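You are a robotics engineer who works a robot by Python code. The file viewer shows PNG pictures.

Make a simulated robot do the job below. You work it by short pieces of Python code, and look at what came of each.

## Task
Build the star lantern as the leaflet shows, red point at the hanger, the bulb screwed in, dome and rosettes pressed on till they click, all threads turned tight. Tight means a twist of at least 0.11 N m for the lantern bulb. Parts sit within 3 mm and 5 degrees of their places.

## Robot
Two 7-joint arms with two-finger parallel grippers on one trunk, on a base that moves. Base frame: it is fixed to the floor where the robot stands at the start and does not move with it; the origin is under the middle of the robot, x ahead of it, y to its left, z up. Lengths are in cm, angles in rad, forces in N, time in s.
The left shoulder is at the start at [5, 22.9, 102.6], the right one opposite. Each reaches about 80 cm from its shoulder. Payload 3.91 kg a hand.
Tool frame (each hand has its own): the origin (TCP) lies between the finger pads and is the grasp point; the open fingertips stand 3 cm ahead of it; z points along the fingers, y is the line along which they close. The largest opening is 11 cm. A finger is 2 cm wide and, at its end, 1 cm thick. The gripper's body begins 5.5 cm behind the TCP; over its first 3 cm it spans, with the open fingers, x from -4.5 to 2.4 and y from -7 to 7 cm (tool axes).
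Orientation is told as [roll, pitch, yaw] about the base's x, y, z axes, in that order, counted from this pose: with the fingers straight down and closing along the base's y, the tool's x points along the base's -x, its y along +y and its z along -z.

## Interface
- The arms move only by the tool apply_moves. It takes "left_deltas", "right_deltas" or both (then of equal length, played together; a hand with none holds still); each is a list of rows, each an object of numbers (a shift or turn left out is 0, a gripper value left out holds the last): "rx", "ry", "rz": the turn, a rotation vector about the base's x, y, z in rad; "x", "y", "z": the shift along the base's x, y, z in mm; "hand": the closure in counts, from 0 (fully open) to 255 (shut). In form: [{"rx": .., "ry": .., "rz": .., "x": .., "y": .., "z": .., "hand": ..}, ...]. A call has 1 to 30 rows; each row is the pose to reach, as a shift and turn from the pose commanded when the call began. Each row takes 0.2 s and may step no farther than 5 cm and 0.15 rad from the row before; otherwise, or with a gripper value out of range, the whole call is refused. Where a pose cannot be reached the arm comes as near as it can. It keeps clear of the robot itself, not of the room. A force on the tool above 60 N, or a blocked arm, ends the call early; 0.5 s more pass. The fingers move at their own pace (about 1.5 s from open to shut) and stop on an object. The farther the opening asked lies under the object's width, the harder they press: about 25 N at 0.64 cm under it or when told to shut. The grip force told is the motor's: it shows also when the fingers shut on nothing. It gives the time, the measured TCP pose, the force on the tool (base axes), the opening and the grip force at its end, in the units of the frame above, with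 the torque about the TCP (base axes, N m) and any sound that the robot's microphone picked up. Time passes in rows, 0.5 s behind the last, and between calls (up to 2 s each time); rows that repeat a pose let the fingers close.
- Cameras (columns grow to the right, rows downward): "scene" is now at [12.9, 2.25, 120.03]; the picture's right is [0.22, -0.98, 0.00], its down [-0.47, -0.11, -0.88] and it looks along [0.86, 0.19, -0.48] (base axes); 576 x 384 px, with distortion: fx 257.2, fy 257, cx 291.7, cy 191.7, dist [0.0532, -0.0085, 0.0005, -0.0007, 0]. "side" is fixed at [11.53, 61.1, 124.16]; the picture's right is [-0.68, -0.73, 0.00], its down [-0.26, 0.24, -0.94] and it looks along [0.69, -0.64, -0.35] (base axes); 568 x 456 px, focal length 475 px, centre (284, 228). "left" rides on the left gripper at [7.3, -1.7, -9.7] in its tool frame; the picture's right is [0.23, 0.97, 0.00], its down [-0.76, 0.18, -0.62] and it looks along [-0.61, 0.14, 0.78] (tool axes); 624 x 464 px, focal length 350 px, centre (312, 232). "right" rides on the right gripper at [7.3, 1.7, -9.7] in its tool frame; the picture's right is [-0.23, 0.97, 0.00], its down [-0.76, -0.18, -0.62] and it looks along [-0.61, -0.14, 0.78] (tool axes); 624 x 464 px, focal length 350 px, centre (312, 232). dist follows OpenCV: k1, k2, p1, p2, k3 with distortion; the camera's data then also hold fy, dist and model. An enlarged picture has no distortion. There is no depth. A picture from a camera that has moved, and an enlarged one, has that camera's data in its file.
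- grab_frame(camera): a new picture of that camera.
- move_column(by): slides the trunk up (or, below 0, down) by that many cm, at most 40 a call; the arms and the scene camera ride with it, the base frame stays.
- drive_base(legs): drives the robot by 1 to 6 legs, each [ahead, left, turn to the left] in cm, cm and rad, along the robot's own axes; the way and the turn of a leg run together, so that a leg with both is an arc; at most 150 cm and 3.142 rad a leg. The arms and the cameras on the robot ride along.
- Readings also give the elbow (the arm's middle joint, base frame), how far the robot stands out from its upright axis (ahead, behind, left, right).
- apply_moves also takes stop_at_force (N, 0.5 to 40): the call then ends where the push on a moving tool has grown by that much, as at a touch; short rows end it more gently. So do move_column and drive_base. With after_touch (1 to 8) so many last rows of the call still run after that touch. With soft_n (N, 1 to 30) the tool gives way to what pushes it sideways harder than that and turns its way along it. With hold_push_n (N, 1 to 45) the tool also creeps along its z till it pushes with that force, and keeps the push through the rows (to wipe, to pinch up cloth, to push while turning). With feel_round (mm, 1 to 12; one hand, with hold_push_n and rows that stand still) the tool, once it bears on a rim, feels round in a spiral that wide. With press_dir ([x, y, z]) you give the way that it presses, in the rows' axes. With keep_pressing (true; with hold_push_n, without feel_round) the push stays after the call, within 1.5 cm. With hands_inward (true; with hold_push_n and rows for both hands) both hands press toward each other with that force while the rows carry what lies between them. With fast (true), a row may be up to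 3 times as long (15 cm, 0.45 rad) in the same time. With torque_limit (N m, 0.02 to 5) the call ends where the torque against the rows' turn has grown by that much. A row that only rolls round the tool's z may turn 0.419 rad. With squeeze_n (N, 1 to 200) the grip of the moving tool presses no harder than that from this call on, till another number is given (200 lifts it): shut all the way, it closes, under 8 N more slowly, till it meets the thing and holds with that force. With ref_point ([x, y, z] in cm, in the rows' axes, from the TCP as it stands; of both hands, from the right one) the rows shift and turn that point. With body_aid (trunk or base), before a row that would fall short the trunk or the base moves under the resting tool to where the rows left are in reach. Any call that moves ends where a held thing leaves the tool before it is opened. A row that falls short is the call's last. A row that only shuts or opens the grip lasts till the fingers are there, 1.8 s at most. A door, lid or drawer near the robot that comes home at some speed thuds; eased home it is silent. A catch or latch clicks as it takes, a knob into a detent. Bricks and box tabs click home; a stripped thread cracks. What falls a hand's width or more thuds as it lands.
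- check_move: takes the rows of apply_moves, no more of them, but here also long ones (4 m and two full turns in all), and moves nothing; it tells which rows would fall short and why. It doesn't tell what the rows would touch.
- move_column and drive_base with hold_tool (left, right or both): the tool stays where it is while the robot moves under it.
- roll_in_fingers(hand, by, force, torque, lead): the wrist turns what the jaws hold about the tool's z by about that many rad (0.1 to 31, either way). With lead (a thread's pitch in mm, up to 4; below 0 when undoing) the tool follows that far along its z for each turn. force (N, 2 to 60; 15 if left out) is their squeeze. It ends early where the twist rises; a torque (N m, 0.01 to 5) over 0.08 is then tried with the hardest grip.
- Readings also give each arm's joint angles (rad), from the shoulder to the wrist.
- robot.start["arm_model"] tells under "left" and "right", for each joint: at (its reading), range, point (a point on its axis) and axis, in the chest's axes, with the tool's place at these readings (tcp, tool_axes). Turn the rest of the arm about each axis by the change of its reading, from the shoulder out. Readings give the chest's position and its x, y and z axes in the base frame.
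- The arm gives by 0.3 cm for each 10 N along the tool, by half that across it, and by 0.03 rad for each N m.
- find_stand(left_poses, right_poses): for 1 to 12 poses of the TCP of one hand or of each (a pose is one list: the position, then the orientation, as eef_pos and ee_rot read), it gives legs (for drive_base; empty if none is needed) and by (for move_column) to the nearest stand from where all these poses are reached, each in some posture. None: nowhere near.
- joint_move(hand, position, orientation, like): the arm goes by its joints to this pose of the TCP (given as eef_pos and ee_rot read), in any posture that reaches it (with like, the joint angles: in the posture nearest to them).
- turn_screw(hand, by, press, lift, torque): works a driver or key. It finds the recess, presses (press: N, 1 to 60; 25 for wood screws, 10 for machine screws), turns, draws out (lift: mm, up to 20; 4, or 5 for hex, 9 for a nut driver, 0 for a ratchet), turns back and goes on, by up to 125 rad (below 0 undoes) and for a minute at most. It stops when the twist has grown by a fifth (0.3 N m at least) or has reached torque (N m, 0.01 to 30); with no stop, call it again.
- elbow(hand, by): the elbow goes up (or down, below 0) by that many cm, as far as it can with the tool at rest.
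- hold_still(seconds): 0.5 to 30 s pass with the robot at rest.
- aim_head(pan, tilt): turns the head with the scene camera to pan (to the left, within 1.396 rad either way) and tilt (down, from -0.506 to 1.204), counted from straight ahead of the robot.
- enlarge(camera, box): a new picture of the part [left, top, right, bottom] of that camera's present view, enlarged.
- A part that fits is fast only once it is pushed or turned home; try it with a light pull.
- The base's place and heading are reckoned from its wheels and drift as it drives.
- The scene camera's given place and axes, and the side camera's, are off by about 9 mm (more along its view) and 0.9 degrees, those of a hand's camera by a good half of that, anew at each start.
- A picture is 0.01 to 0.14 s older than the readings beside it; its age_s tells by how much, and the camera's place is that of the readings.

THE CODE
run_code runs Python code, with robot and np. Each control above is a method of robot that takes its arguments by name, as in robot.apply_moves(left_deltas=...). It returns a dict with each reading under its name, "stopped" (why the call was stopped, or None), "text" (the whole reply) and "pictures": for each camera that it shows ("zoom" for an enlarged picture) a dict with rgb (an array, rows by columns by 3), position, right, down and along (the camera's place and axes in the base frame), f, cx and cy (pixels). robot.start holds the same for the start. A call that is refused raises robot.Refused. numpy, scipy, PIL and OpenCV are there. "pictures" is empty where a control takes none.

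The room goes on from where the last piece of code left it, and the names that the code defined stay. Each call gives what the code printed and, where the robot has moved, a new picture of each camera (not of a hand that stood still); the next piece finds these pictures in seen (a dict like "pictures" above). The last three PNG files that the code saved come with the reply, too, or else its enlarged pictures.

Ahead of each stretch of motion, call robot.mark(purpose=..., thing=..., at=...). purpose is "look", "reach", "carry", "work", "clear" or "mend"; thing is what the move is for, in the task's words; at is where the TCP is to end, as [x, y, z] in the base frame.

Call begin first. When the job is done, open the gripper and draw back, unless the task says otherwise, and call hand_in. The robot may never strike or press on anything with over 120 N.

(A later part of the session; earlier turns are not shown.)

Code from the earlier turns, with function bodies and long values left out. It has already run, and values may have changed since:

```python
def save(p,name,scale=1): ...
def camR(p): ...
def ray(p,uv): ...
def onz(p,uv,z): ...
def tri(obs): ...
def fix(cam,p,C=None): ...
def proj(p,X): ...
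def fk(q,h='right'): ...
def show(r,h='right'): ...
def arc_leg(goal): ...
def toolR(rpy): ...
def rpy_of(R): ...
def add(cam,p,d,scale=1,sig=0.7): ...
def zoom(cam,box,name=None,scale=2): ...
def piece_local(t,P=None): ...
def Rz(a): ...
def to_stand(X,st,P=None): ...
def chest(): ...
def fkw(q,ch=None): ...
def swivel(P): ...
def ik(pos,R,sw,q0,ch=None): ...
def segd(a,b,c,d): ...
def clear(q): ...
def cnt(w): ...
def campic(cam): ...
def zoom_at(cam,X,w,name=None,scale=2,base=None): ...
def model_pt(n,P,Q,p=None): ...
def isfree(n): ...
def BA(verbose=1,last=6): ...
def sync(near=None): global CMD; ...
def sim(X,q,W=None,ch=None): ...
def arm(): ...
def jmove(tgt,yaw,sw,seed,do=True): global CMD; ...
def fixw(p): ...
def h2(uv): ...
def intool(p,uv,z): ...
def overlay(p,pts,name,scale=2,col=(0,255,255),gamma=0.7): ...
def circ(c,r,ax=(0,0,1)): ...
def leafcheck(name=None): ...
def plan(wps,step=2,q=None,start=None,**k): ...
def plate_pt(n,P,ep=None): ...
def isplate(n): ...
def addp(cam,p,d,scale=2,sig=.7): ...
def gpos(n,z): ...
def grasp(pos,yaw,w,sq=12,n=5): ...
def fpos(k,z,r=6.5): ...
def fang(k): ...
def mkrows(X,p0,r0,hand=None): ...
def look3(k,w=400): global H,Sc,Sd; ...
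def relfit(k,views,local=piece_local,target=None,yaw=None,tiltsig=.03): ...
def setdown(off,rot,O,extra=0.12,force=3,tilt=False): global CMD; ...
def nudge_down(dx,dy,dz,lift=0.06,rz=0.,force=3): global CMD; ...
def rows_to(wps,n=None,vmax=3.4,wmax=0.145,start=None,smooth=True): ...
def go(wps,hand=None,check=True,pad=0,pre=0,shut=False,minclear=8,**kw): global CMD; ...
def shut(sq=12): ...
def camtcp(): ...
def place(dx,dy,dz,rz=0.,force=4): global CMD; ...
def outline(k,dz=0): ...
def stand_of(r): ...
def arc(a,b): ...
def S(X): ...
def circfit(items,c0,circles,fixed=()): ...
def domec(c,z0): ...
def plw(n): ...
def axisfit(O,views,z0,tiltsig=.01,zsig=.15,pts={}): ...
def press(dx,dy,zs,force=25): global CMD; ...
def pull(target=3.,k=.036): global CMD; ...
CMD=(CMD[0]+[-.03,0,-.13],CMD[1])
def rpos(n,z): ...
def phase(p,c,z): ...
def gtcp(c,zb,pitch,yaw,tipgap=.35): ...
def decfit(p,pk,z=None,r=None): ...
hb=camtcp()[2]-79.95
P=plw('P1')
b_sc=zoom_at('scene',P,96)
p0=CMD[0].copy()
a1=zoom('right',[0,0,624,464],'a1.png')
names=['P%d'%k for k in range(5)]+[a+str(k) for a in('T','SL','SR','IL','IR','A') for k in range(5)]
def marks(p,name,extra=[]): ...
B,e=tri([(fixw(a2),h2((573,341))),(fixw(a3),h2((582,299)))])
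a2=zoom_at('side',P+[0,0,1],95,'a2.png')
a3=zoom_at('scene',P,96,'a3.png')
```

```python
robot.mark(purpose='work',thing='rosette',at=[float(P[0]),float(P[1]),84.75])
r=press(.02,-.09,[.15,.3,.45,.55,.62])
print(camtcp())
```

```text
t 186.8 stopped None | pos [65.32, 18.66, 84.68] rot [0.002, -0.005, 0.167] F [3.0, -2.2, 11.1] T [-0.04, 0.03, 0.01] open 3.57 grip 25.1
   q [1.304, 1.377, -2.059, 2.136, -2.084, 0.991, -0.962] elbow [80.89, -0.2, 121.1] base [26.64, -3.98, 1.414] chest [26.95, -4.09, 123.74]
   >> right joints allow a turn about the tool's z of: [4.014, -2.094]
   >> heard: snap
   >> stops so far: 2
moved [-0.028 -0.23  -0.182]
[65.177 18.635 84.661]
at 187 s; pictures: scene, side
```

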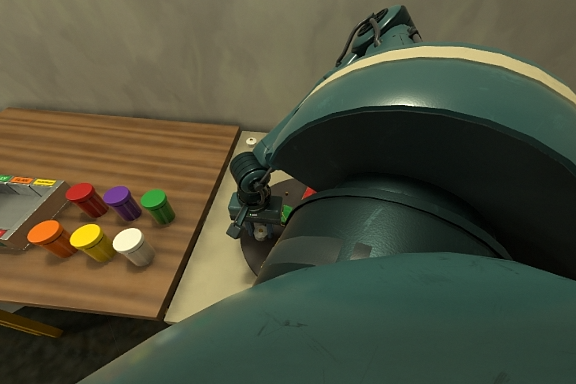

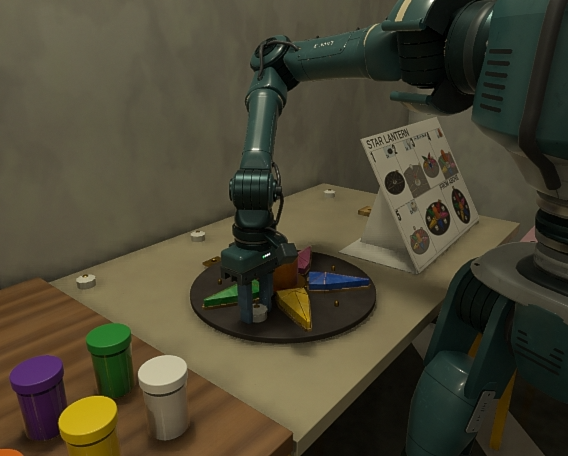

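```python
r=pull(2.5)
print(camtcp())
a2=zoom_at('side',P+[0,0,1],95,'a2.png')
# plan the next one (no motion)
pt=-.33;yw=np.radians(16);ca=rpos('ra',80);tg=gtcp(ca,79.95,pt,yw,.3);print(tg)
W=[(CMD[0]+[0,0,4.2],.164),([72,22.5,91.5],[0,-.05,.18]),([90,31.5,90.5],[0,-.28,.26]),(tg+[-.3,-.1,3.2],[0,pt,yw])]
q=plan(W)
q=plan([(tg,[0,pt,yw])],q=q,start=(W[-1][0],np.array(W[-1][1])),step=1)
```

```text
t 187.5 stopped None | pos [65.32, 18.66, 84.68] rot [0.002, -0.003, 0.167] F [-0.2, -0.4, 0.2] T [0.03, 0.01, 0.01] open 3.57 grip 24.6
   q [1.304, 1.381, -2.059, 2.14, -2.084, 0.991, -0.963] elbow [81.13, -0.29, 120.84] base [26.63, -3.97, 1.416] chest [26.83, -3.91, 123.8]
   >> right joints allow a turn about the tool's z of: [4.014, -2.094]
   >> stops so far: 2
[65.178 18.633 84.658]
[97.717 35.02  83.412]
1 [65.2 18.7 86.4  0.2] [ 1.34  1.42 -2.04  2.18 -2.05  1.04 -0.99] 0.000 [ 81.  -1. 121.] sw 1.22 [20.5 21.8 34. ]
3 [68.1 20.3 89.9  0.2] [ 1.43  1.49 -1.98  2.16 -1.93  1.14 -1.13] 0.000 [ 81.  -3. 122.] sw 1.29 [20.2 21.6 35.1]
5 [73.7 23.3 91.3  0.2] [ 1.48  1.48 -1.94  2.   -1.86  1.17 -1.32] 0.000 [ 81.  -3. 123.] sw 1.31 [20.5 22.1 37.7]
7 [79.6 26.3 91.1  0.2] [ 1.49  1.43 -1.93  1.79 -1.85  1.15 -1.48] 0.000 [ 81.  -1. 123.] sw 1.28 [21.1 22.9 40.7]
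9 [85.5 29.2 90.8  0.2] [ 1.48  1.36 -1.93  1.56 -1.84  1.09 -1.64] 0.000 [ 81.   1. 122.] sw 1.25 [22.  24.1 43.9]
11 [91.3 32.1 89.7  0.3] [ 1.44  1.24 -1.93  1.28 -1.78  1.   -1.81] 0.000 [ 80.   4. 122.] sw 1.19 [23.2 25.7 47.4]
13 [95.7 34.2 87.5  0.3] [ 1.34  1.1  -1.91  0.95 -1.65  0.9  -2.01] 0.000 [ 79.   8. 120.] sw 1.11 [24.3 27.3 50.4]
15 [97.4 34.9 86.6  0.3] [ 1.29  1.03 -1.89  0.79 -1.58  0.88 -2.12] 0.000 [ 78.  10. 118.] sw 1.09 [24.8 28.  51.6]
every row is in reach
1 [97.6 35.  85.2  0.3] [ 1.24  0.99 -1.88  0.72 -1.54  0.85 -2.15] 0.000 [ 78.  11. 117.] sw 1.07 [24.9 28.2 51.7]
2 [97.7 35.  84.   0.3] [ 1.21  0.96 -1.87  0.66 -1.51  0.83 -2.19] 0.000 [ 77.  11. 116.] sw 1.05 [25.  28.3 51.9]
3 [97.7 35.  83.4  0.3] [ 1.19  0.94 -1.86  0.63 -1.5   0.82 -2.21] 0.000 [ 77.  12. 116.] sw 1.05 [25.  28.4 52. ]
at 188 s; pictures: scene, side, a2.png
```

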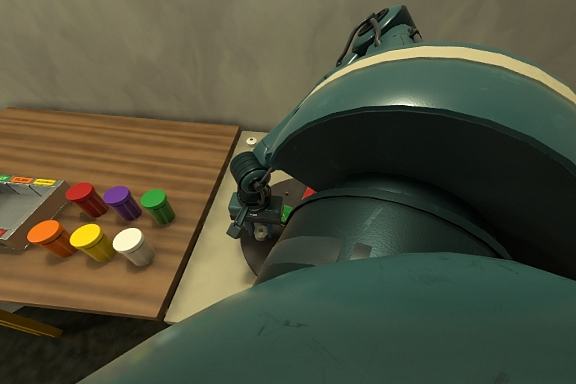

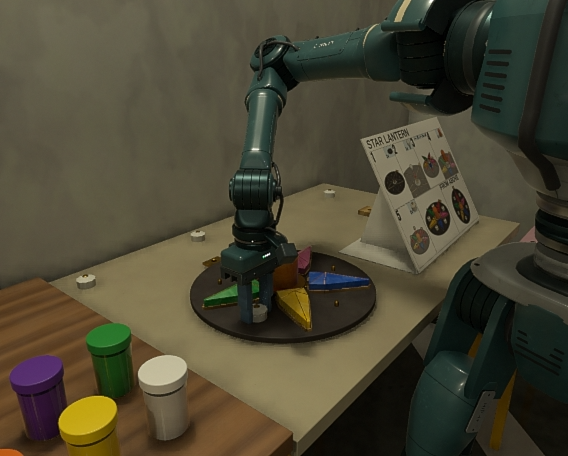

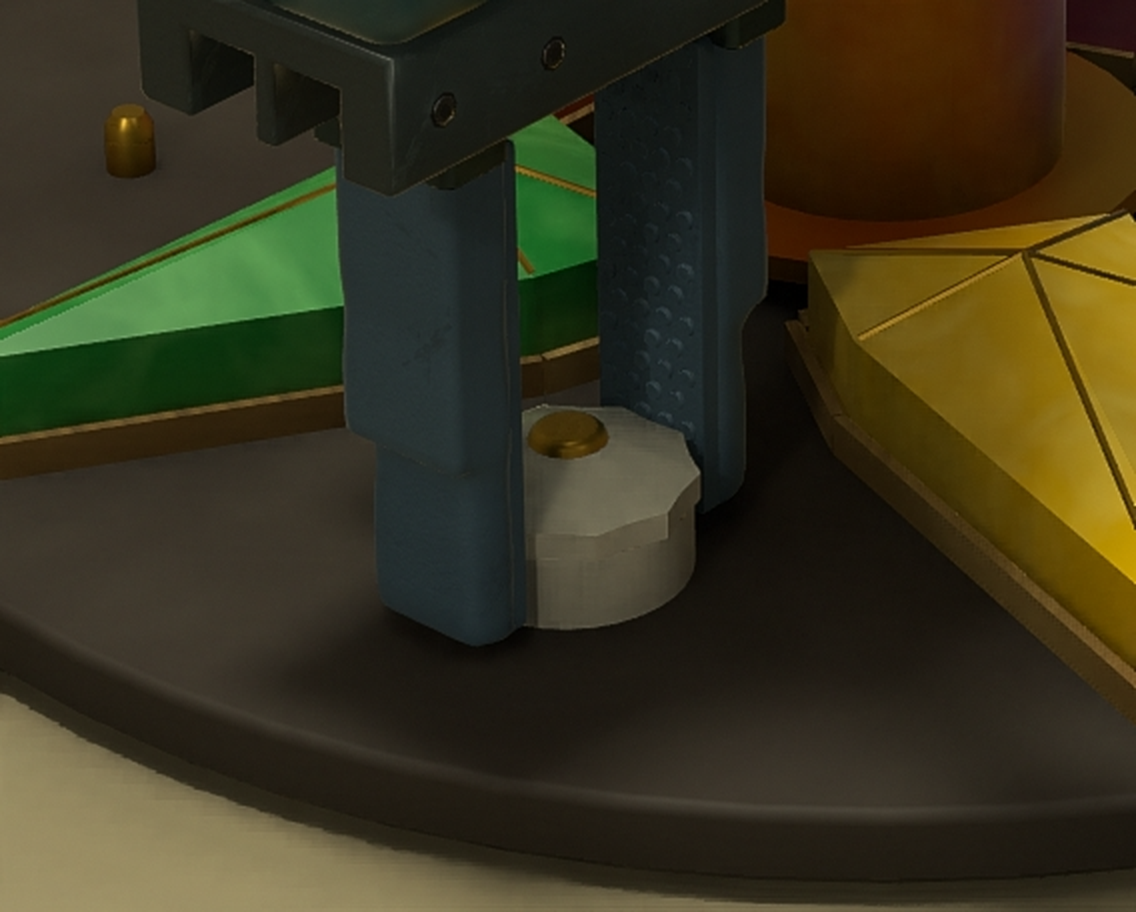

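```python
r=pull(2.7,.045)
print(camtcp())
```

```text
t 188.2 stopped None | pos [65.32, 18.66, 84.68] rot [0.002, -0.003, 0.167] F [-0.5, 0.1, -4.0] T [0.04, -0.01, -0.01] open 3.57 grip 25.4
   q [1.302, 1.381, -2.058, 2.14, -2.084, 0.991, -0.963] elbow [81.13, -0.29, 120.84] base [26.63, -3.97, 1.416] chest [26.84, -3.9, 123.81]
   >> right joints allow a turn about the tool's z of: [4.014, -2.094]
   >> stops so far: 2
[65.178 18.633 84.665]
at 188 s; pictures: scene, side
```

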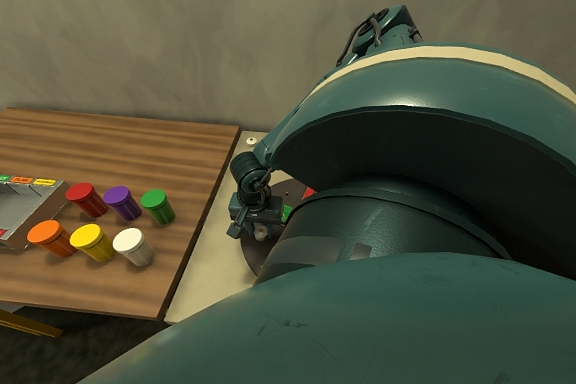

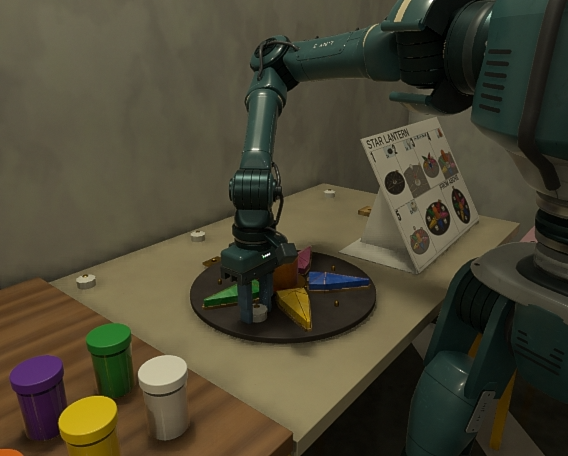

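```python
s1=zoom('scene',[0,0,576,384]);s2=zoom('side',[0,0,568,456])
J,e=tri([(fixw(s1),np.array([156,199.5])),(fixw(s2),h2((218,672)))]);print('green jar top',J,e)
assert J[1]>36 and J[2]<93
robot.mark(purpose='clear',thing='rosette',at=[float(P[0]),float(P[1]),89.])
r=robot.apply_moves(right_deltas=[dict(hand=cnt(5.3))]);show(r)
robot.mark(purpose='reach',thing='rosette',at=[float(v) for v in tg])
W=[(CMD[0]+[0,0,4.4],.164),([72,22.5,91.5],[0,-.05,.18]),([90,31.5,90.5],[0,-.28,.26]),(tg+[-.3,-.1,2.9],[0,pt,yw])]
r=go(W)
a1=zoom_at('right',[ca[0],ca[1],82],260,'a1.png'); a2=zoom_at('side',[ca[0],ca[1],83],95,'a2.png');print(camtcp())
```

```text
green jar top [63.616 43.681 88.966] [0.285 0.285]
t 188.8 stopped None | pos [65.27, 18.71, 84.7] rot [0.002, -0.003, 0.167] F [0.4, -0.1, 0.2] T [0.03, -0.02, -0.01] open 5.29 grip 0.0
   q [1.304, 1.382, -2.058, 2.142, -2.082, 0.993, -0.965] elbow [81.13, -0.29, 120.84] base [26.64, -3.97, 1.416] chest [26.83, -3.91, 123.82]
   >> left_mean force: [-0.3, 0.13, -0.32]
   >> right_mean force: [0.08, 0.32, -1.31]
   >> right joints allow a turn about the tool's z of: [4.014, -2.094]
   >> stops so far: 2
rows 15 sim clear [20.2 21.6 34. ] end q [ 1.28  1.02 -1.89  0.78 -1.57  0.87 -2.13]
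t 192.2 stopped None | pos [97.46, 34.97, 86.46] rot [0.0, -0.329, 0.279] F [-0.2, 0.2, -0.4] T [-0.01, -0.03, 0.01] open 5.29 grip 0.0
   q [1.276, 1.028, -1.869, 0.782, -1.587, 0.88, -2.124] elbow [78.2, 9.8, 118.37] base [26.63, -3.97, 1.416] chest [26.83, -3.92, 123.76]
   >> right joints allow a turn about the tool's z of: [5.061, -0.873]
   >> stops so far: 2
[97.441 35.02  86.41 ]
at 192 s; pictures: scene, right, side, a1.png, a2.png
```

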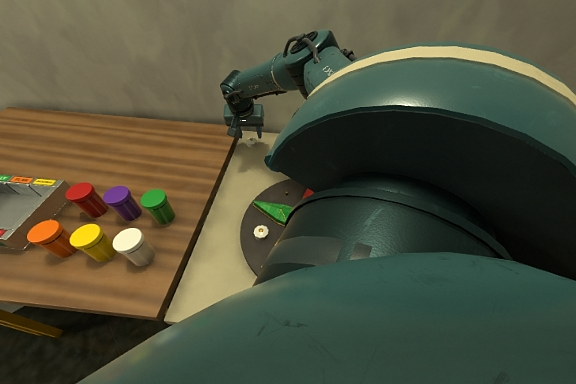

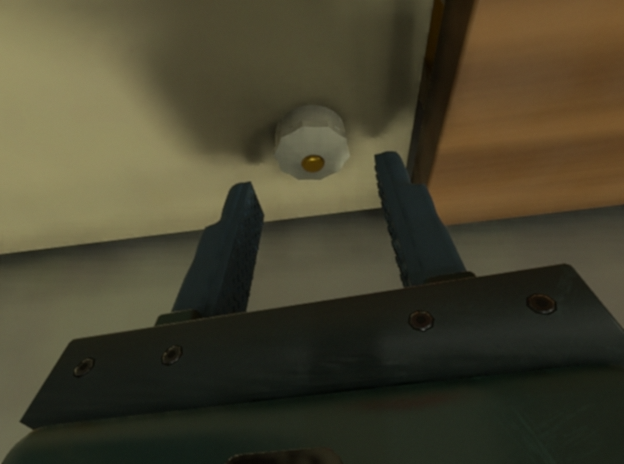

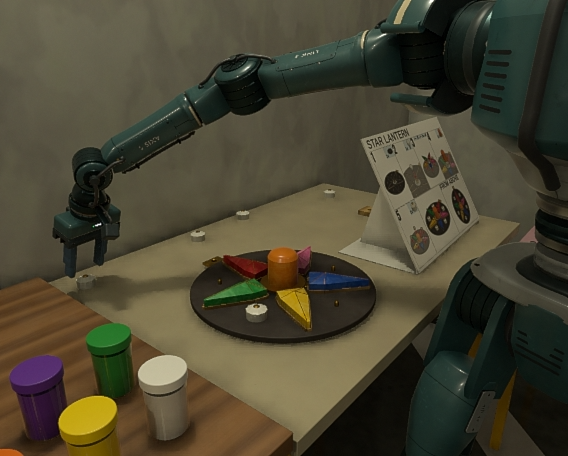

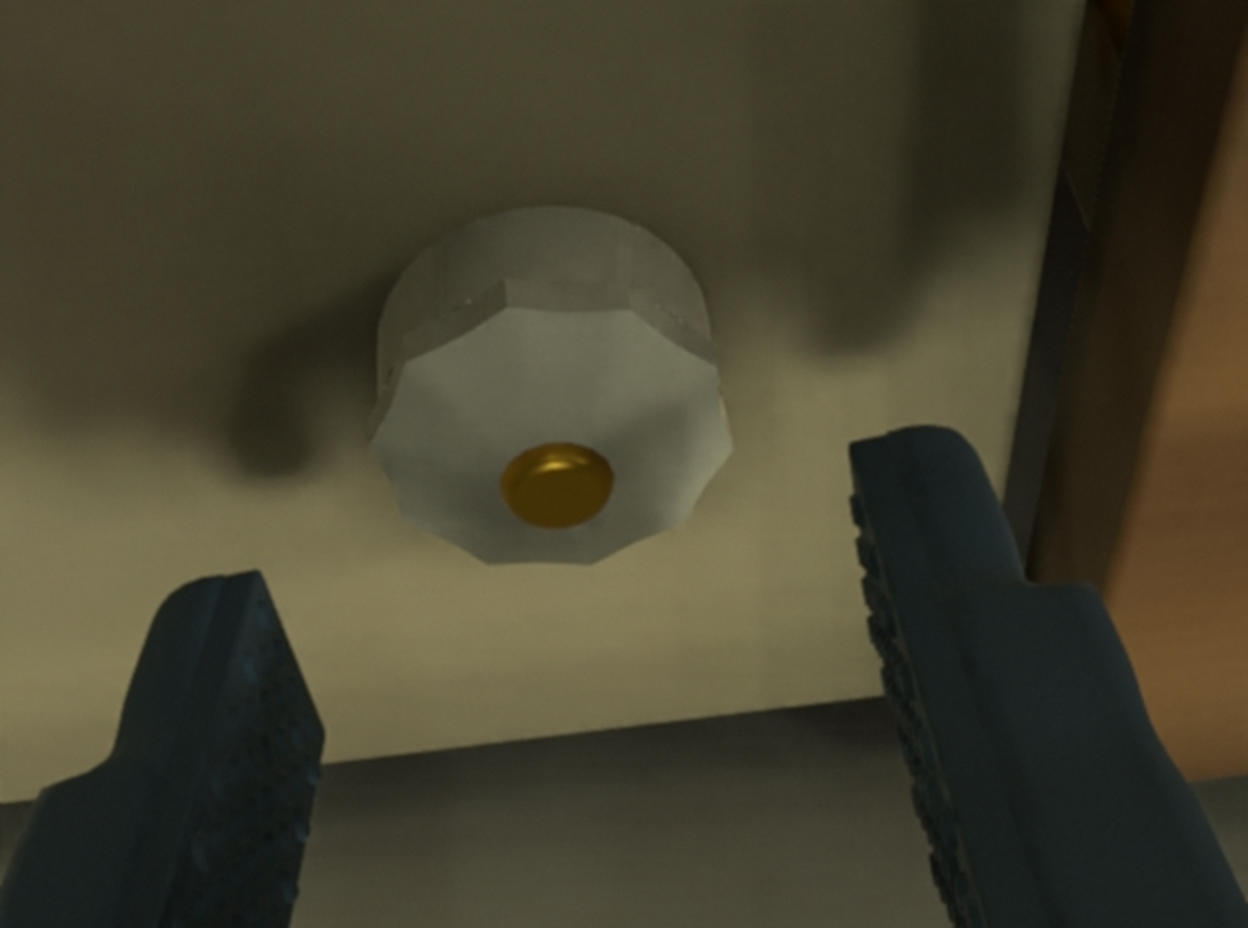

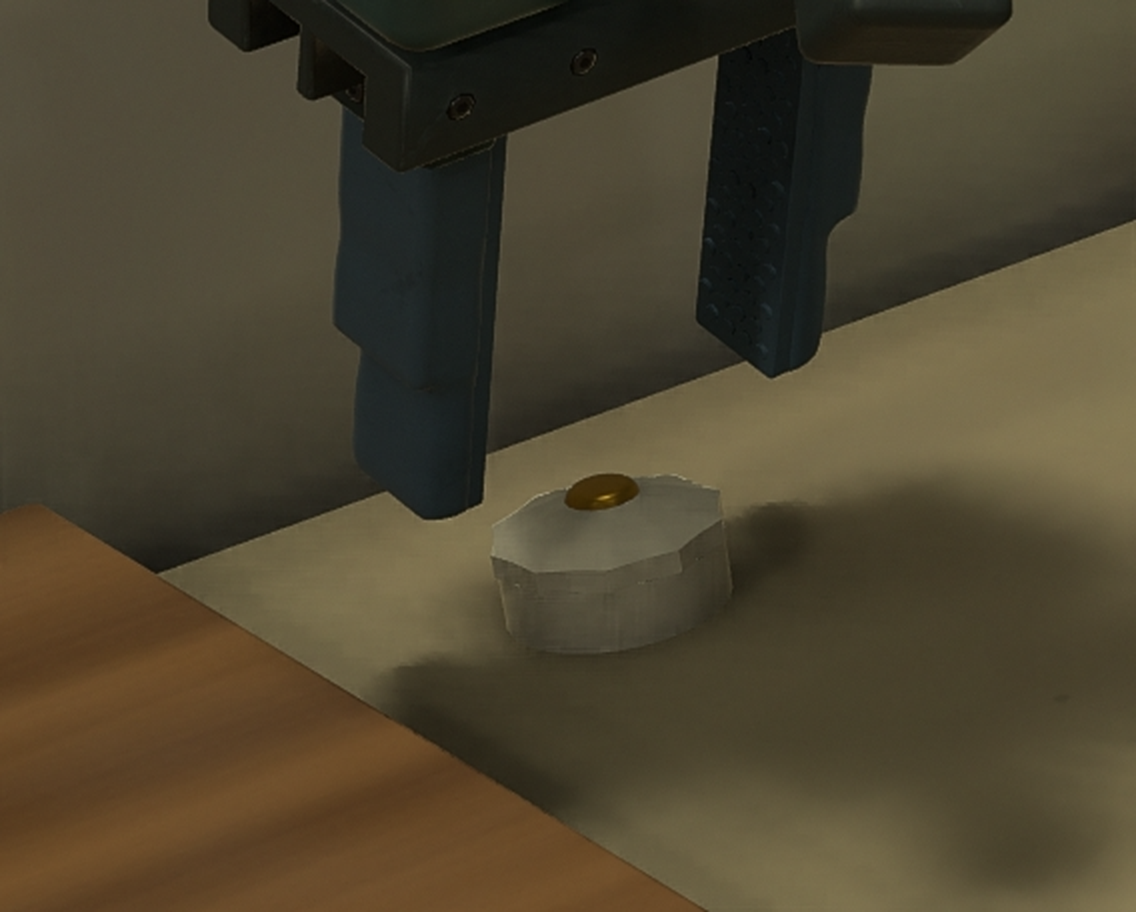

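```python
pk=[(507,307),(631,310),(716,367),(731,447),(683,523),(592,563),(488,563),(403,516),(372,441),(405,362)]
c1,ph=decfit(a1,pk,r=1.868)
def grab(c1,ph,pt,yw,w=5.3,tipgap=.3):
    yn=yw+np.radians((ph-np.degrees(yw)+18)%36-18); zb=.5*79.93+.5*(c1[2]-1.42)
    t=gtcp(c1,zb,pt,yn,tipgap); err=camtcp()-CMD[0]; t=t-.6*err; print('target',t,'yaw',yn,'from',CMD[0],'err',err)
    assert np.linalg.norm((t-CMD[0])[:2])<1.5 and abs(zb-79.93)<.2
    m=CMD[0]+(t-CMD[0])*[.85,.85,.45]
    return go([(m,[0,pt,yn]),(t,[0,pt,yn])],hand=cnt(w),n=4,shut=True)
r=grab(c1,ph,pt,yw)
print(camtcp())
a1=zoom_at('right',[ca[0],ca[1],81.5],260,'a1.png'); a2=zoom_at('side',[ca[0],ca[1],82],95,'a2.png')
```

```text
decagon c [98.706 35.252] r 1.868 z 81.12 phase 16.0 rms 0.011
target [97.881 34.96  83.221] yaw 0.27932841853569934 from [97.417 34.92  86.312] err [0.024 0.1   0.098]
rows 4 sim clear [24.8 28.  51.7] end q [ 1.17  0.94 -1.84  0.61 -1.5   0.82 -2.22]
t 193.9 stopped None | pos [97.8, 34.88, 83.29] rot [0.0, -0.329, 0.279] F [-0.3, -0.4, 0.9] T [-0.01, 0.01, 0.01] open 3.56 grip 24.9
   q [1.176, 0.942, -1.834, 0.621, -1.513, 0.826, -2.208] elbow [76.72, 11.67, 115.36] base [26.63, -3.97, 1.416] chest [26.82, -3.91, 123.76]
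   >> right joints allow a turn about the tool's z of: [5.236, -0.698]
   >> stops so far: 2
[97.83  34.916 83.296]
at 194 s; pictures: scene, right, side, a1.png, a2.png
```

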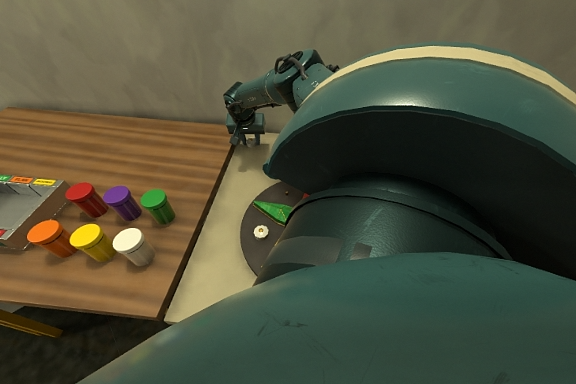

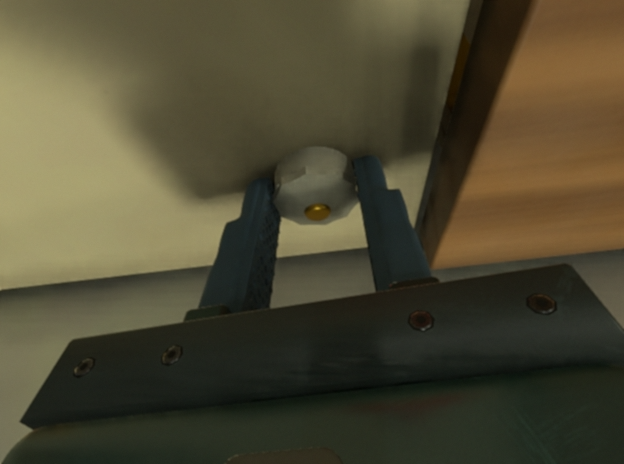

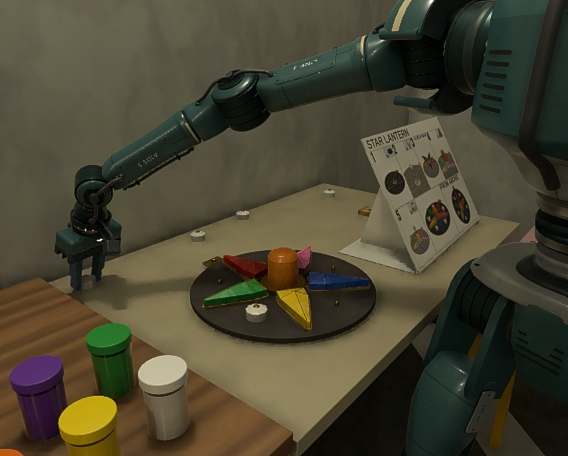

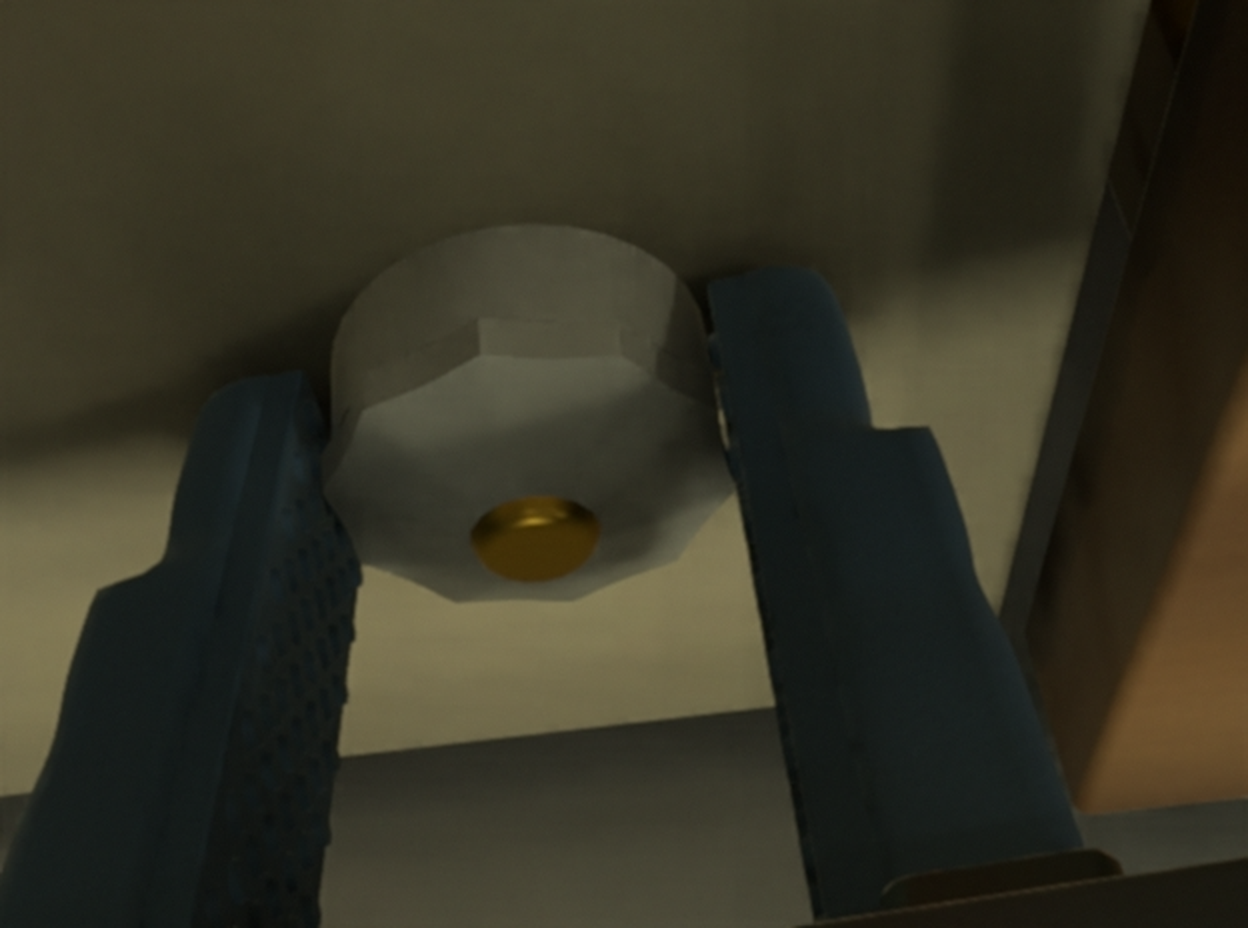

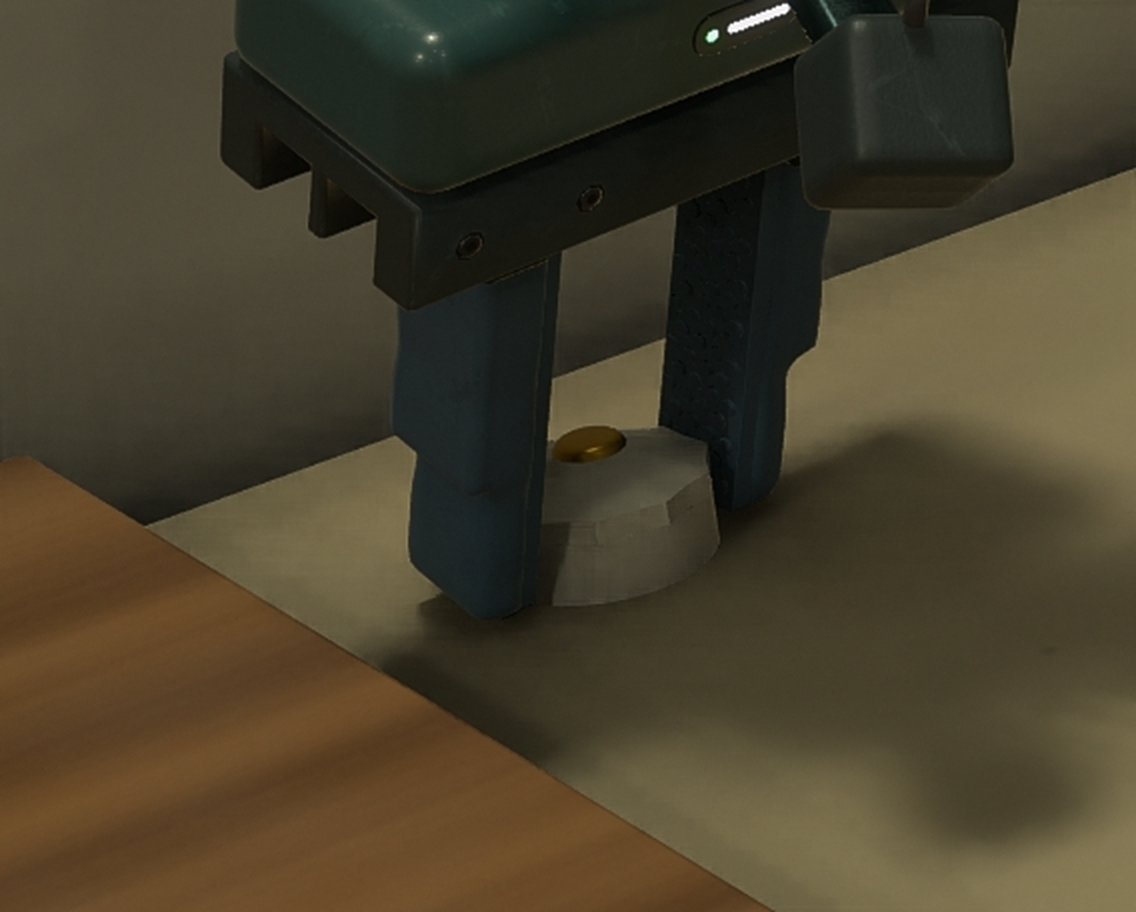

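```python
pk=[(480,354),(622,357),(734,490),(680,559),(575,600),(456,602),(362,564),(325,490),(362,409)]
def inhand(p,pk):
    c,ph=decfit(p,pk,r=1.868);t=camtcp();R=toolR(CMD[1]);o=(c-[0,0,1.42]-t)@R
    tip=min((R@[s,0,3])[2] for s in(-.95,.95))-(R@o)[2]
    print('bottom centre in tool',o,'tips above bottom %.2f'%tip);return o
oh=inhand(a1,pk)
P=plw('P0');b_side=zoom_at('side',P+[0,0,1],130);b_sc=zoom_at('scene',P,96)
rp=[0,pt,.164];seat=np.array([P[0],P[1],81.35])-toolR(rp)@oh;print(seat)
robot.mark(purpose='carry',thing='rosette',at=[float(v) for v in seat])
p0=CMD[0].copy()
r=go([(p0+[-.5,-.5,3.5],[0,pt,.27]),([87,24.5,89.5],[0,pt,.21]),(seat+[1,1,4.3],rp),(seat+[0,0,3.2],rp),(seat+[0,0,2.2],rp)])
a1=zoom('right',[0,0,624,464]); a2=zoom_at('side',P+[0,0,1],130);a3=zoom_at('scene',P,96)
marks(a1,'o1.png');marks(a2,'o2.png');marks(a3,'o3.png')
print(camtcp(),CMD[0])
```

```text
decagon c [98.723 35.105] r 1.868 z 81.26 phase 16.5 rms 0.015
bottom centre in tool [ 0.258 -0.065  3.564] tips above bottom 0.31
[78.293 16.505 84.805]
rows 12 sim clear [18.8 18.9 30.1] end q [ 1.33  1.62 -2.04  2.09 -2.33  1.08 -1.1 ]
t 196.7 stopped None | pos [78.25, 16.49, 87.06] rot [0.005, -0.333, 0.165] F [0.0, 0.2, 0.9] T [0.02, 0.0, 0.01] open 3.56 grip 25.5
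   q [1.265, 1.616, -1.981, 2.096, -2.334, 1.082, -1.093] elbow [80.66, -7.38, 122.98] base [26.63, -3.97, 1.416] chest [26.83, -3.9, 123.76]
   >> right joints allow a turn about the tool's z of: [4.014, -1.92]
   >> stops so far: 2
right {'P0': (634, 311), 'P4': (115, 425), 'T0': (466, 484), 'SL0': (424, 278), 'SR0': (211, 328), 'SR1': (548, 120), 'IL0': (350, 160), 'IL4': (30, 209), 'IR0': (104, 226), 'IR1': (378, 112), 'A0': (300, 392), 'A1': (564, 32)}
side {'P0': (585, 486), 'P1': (908, 770), 'P4': (1013, 279), 'T0': (613, 318), 'T1': (441, 724), 'SL0': (792, 458), 'SL1': (887, 665), 'SR0': (954, 377), 'SR1': (761, 558), 'SR2': (1105, 707), 'IL0': (892, 497), 'IL1': (1015, 625), 'IL4': (1104, 407), 'IR0': (1053, 413), 'IR1': (886, 523), 'IR2': (1069, 635), 'A0': (866, 315), 'A1': (811, 505)}
scene {'P0': (595, 376), 'T0': (921, 210), 'T1': (197, 514), 'SL0': (774, 473), 'SL1': (478, 741), 'SR0': (1014, 495), 'SR1': (590, 554), 'IL0': (761, 580), 'IL4': (1049, 635), 'IR0': (1006, 604), 'IR1': (713, 601), 'A0': (900, 409), 'A1': (523, 575)}
[78.234 16.389 87.11 ] [78.293 16.505 87.005]
at 197 s; pictures: scene, right, side, o1.png, o2.png, o3.png
```

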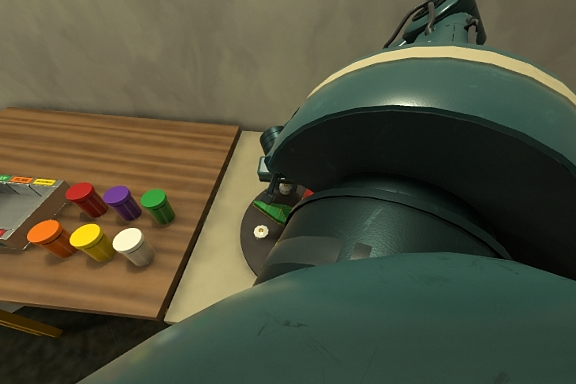

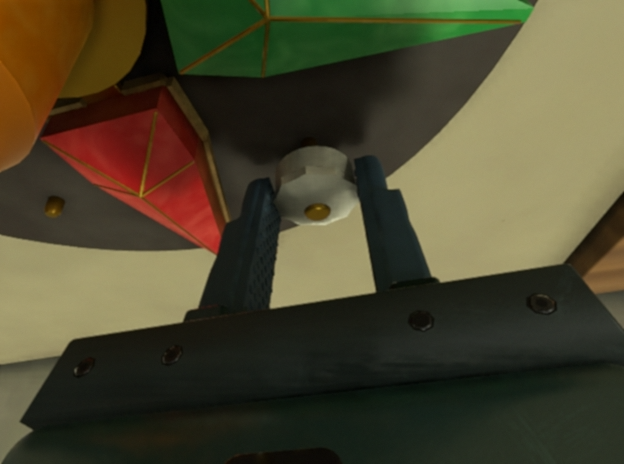

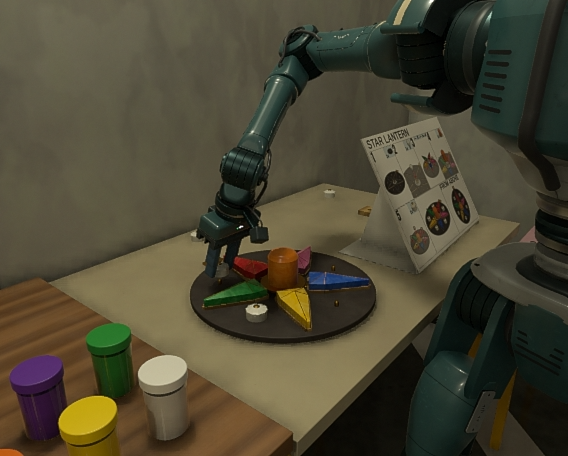

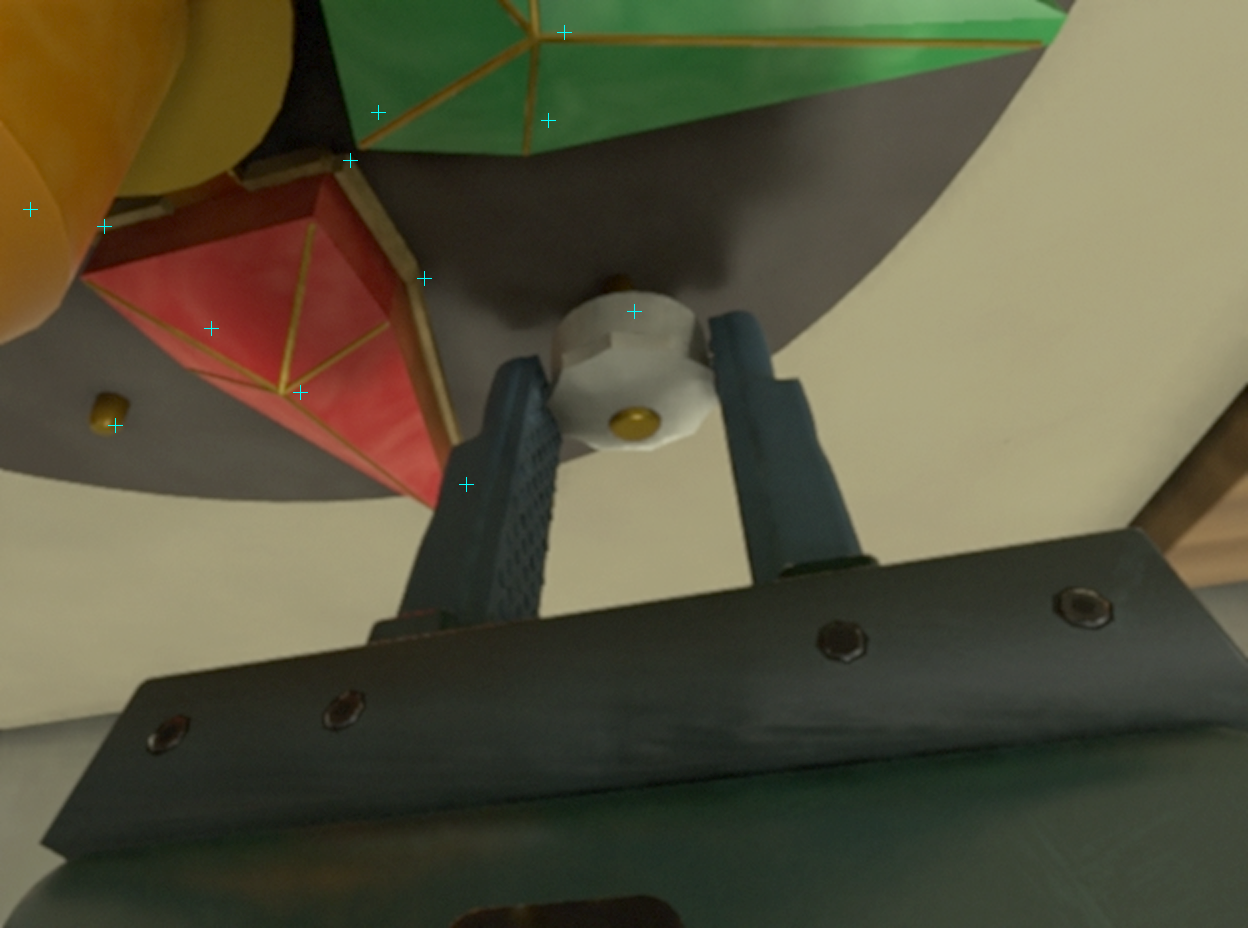

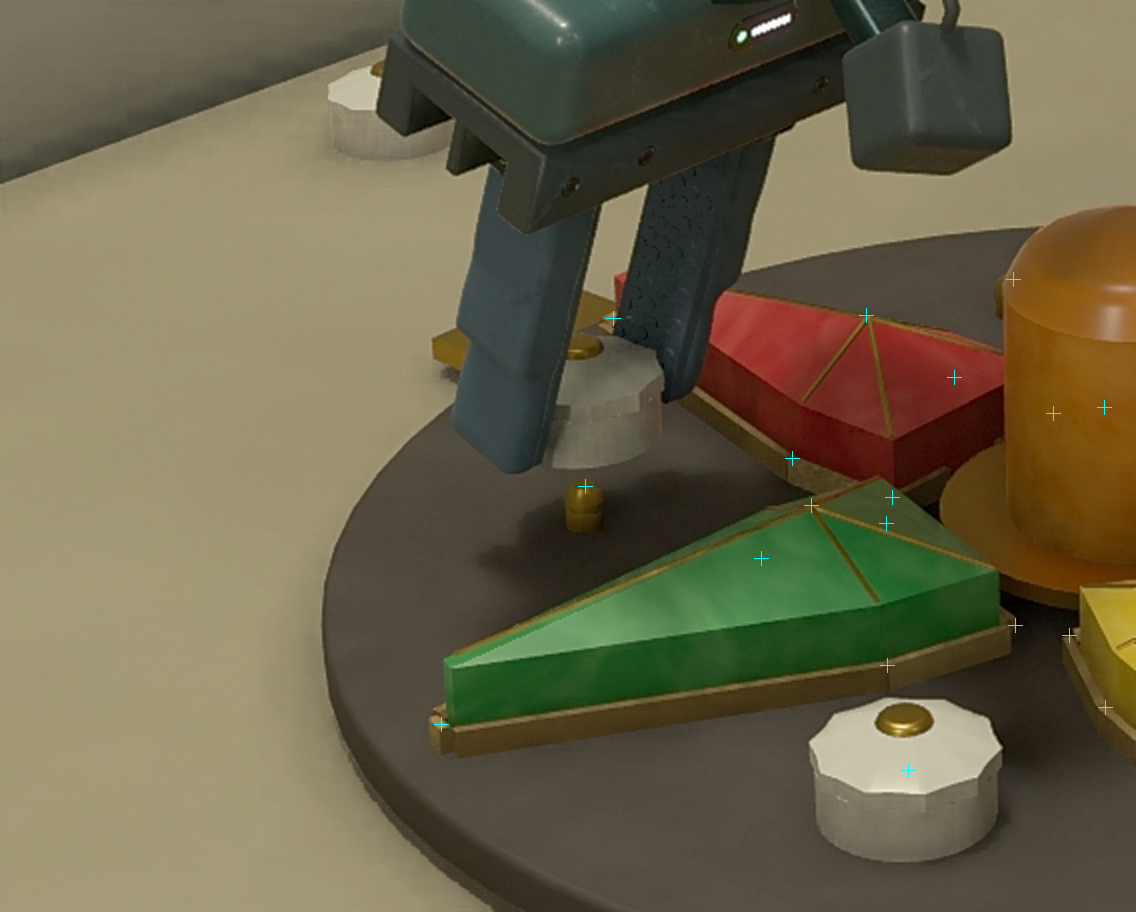

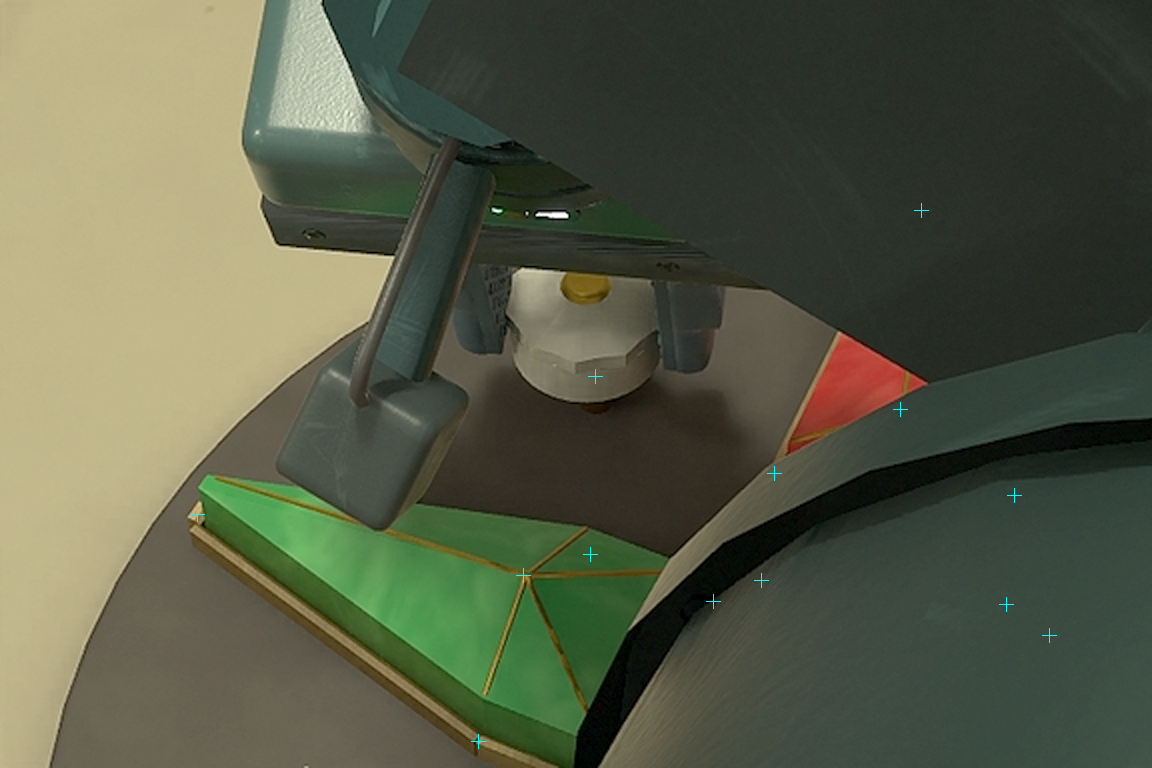

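```python
B,e=tri([(fixw(a2),h2((578.5,347))),(fixw(a3),h2((585,286)))]);print(B-P,e)
O=np.array([P[0],P[1],81.38])
off,tl_=axisfit(O,[(a1,{'P4':(105,424),'SL0':(409,277),'IL0':(338,162),'A0':(284,393),'A1':(535,40)},[(1.75,0,[(590,299),(628,291),(665,295),(690,310)])],{2.0:(634,423)}),
 (a2,{'P0':(583,485),'T1':(440,724),'SL1':(886,665),'SL0':(791,459),'A0':(868,318),'A1':(814,507)},[(1.75,0,[(555,468),(590,467),(625,460),(650,447)])],{2.0:(578,347)}),
 (a3,{'T1':(196,513),'SL1':(478,741),'A1':(527,575)},[(1.75,0,[(525,372),(552,395),(586,402),(622,395),(648,375)])],{2.0:(585,286)})],2.25)
z1=zoom_at('right',P+[0,0,1.5],170)
overlay(z1,[circ([P[0],P[1],81.38],.4),circ(O+off,1.75)],'o1.png',gamma=.5)
overlay(a3,[circ([P[0],P[1],81.38],.4),circ(O+off,1.75)],'o2.png',gamma=.5)
```

```text
[-0.228  0.091  3.451] [0.026 0.026]
right plate {'P4': 0.0, 'SL0': 1.0, 'IL0': 1.8, 'A0': 1.6, 'A1': 3.6} part [ 0.5  0.3  0.6  0.1  0.3 -1.2] [ 0.307  0.009 -0.096]
side plate {'P0': 0.5, 'T1': 0.2, 'SL1': 0.1, 'SL0': 0.4, 'A0': 1.9, 'A1': 2.1} part [ 0.6  0.1  0.1 -0.4  0.3  0.6] [-0.009  0.002  0.029]
scene plate {'T1': 0.5, 'SL1': 0.2, 'A1': 1.9} part [-1.6  0.   0.4  0.3 -0.9  0.3 -0.6] [-0.01  -0.005  0.012]
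offset [-0.207  0.071  2.307] tilt [-0.001 -0.002] sd [0.051 0.033 0.043 0.01  0.01 ]
at 197 s; pictures: o1.png, o2.png
```

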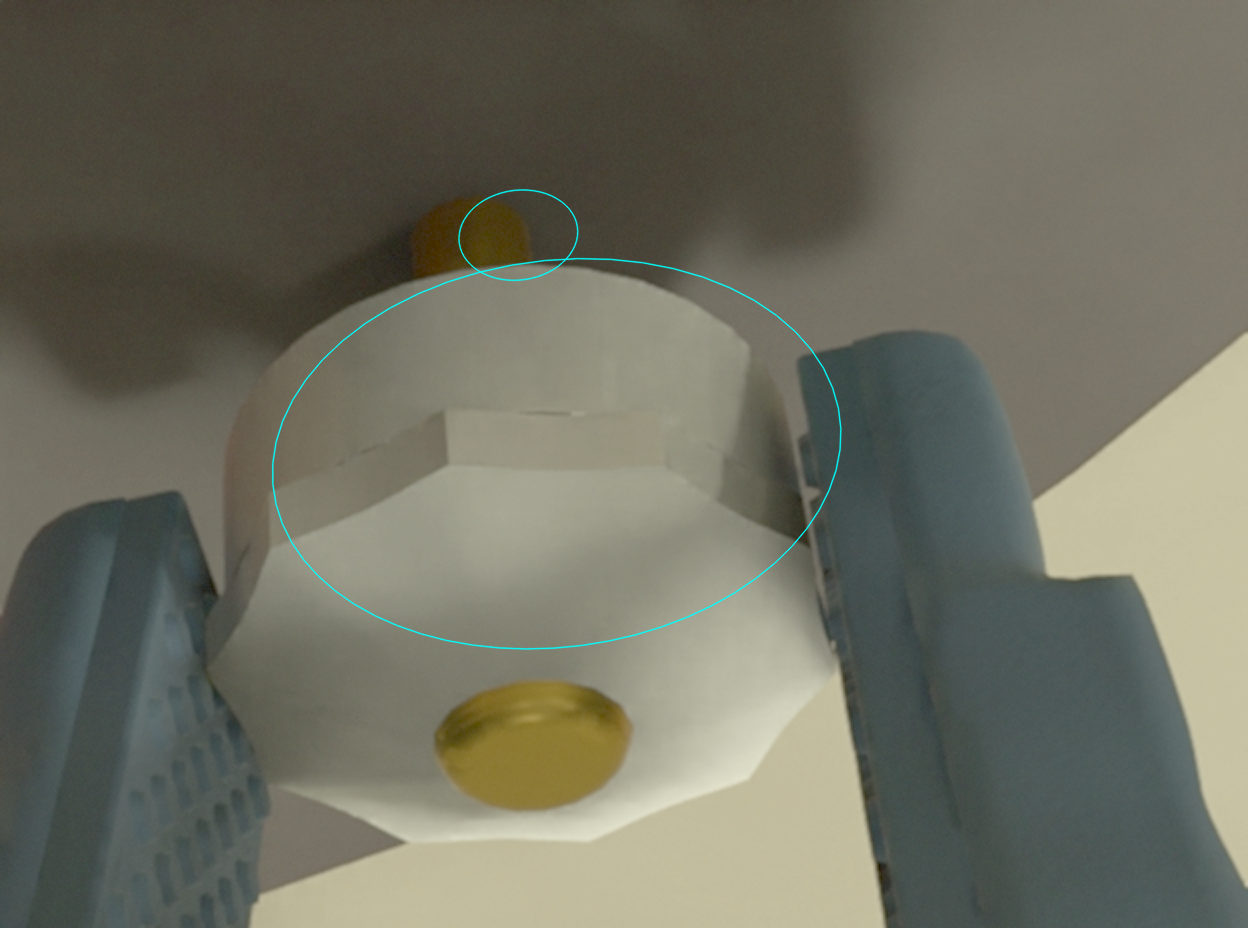

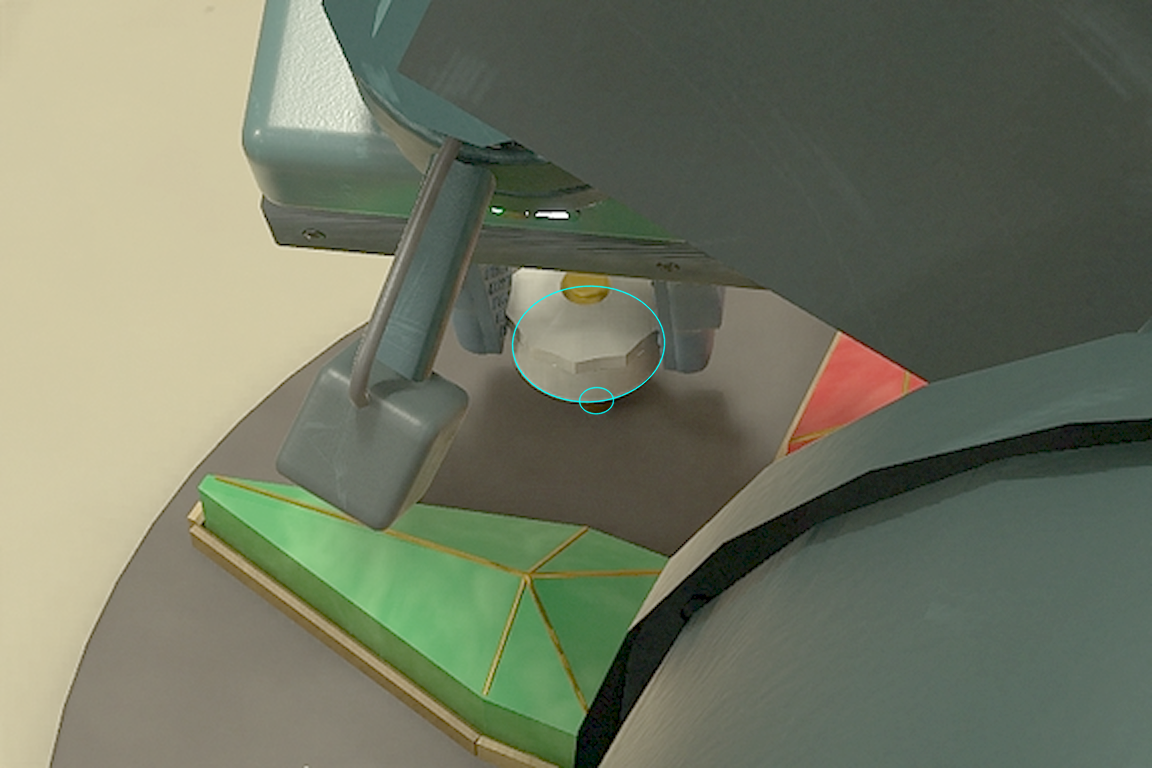

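```python
r=place(.2,-.1,2.2,force=12)
print(camtcp())
a2=zoom_at('side',P+[0,0,1],95,'a2.png');a1=zoom_at('right',P+[0,0,.5],260,'a1.png')
```

```text
t 198.6 stopped None | pos [78.57, 16.51, 84.85] rot [0.005, -0.335, 0.165] F [-0.2, -1.5, 2.7] T [-0.04, -0.01, -0.03] open 3.56 grip 25.1
   q [1.223, 1.567, -2.007, 2.04, -2.372, 1.025, -1.045] elbow [81.16, -5.91, 122.43] base [26.64, -3.97, 1.416] chest [26.81, -3.92, 123.77]
   >> right joints allow a turn about the tool's z of: [4.014, -1.92]
   >> stops so far: 2
moved [ 0.238  0.085 -2.238]
[78.472 16.473 84.872]
at 199 s; pictures: scene, right, side, a2.png, a1.png
```

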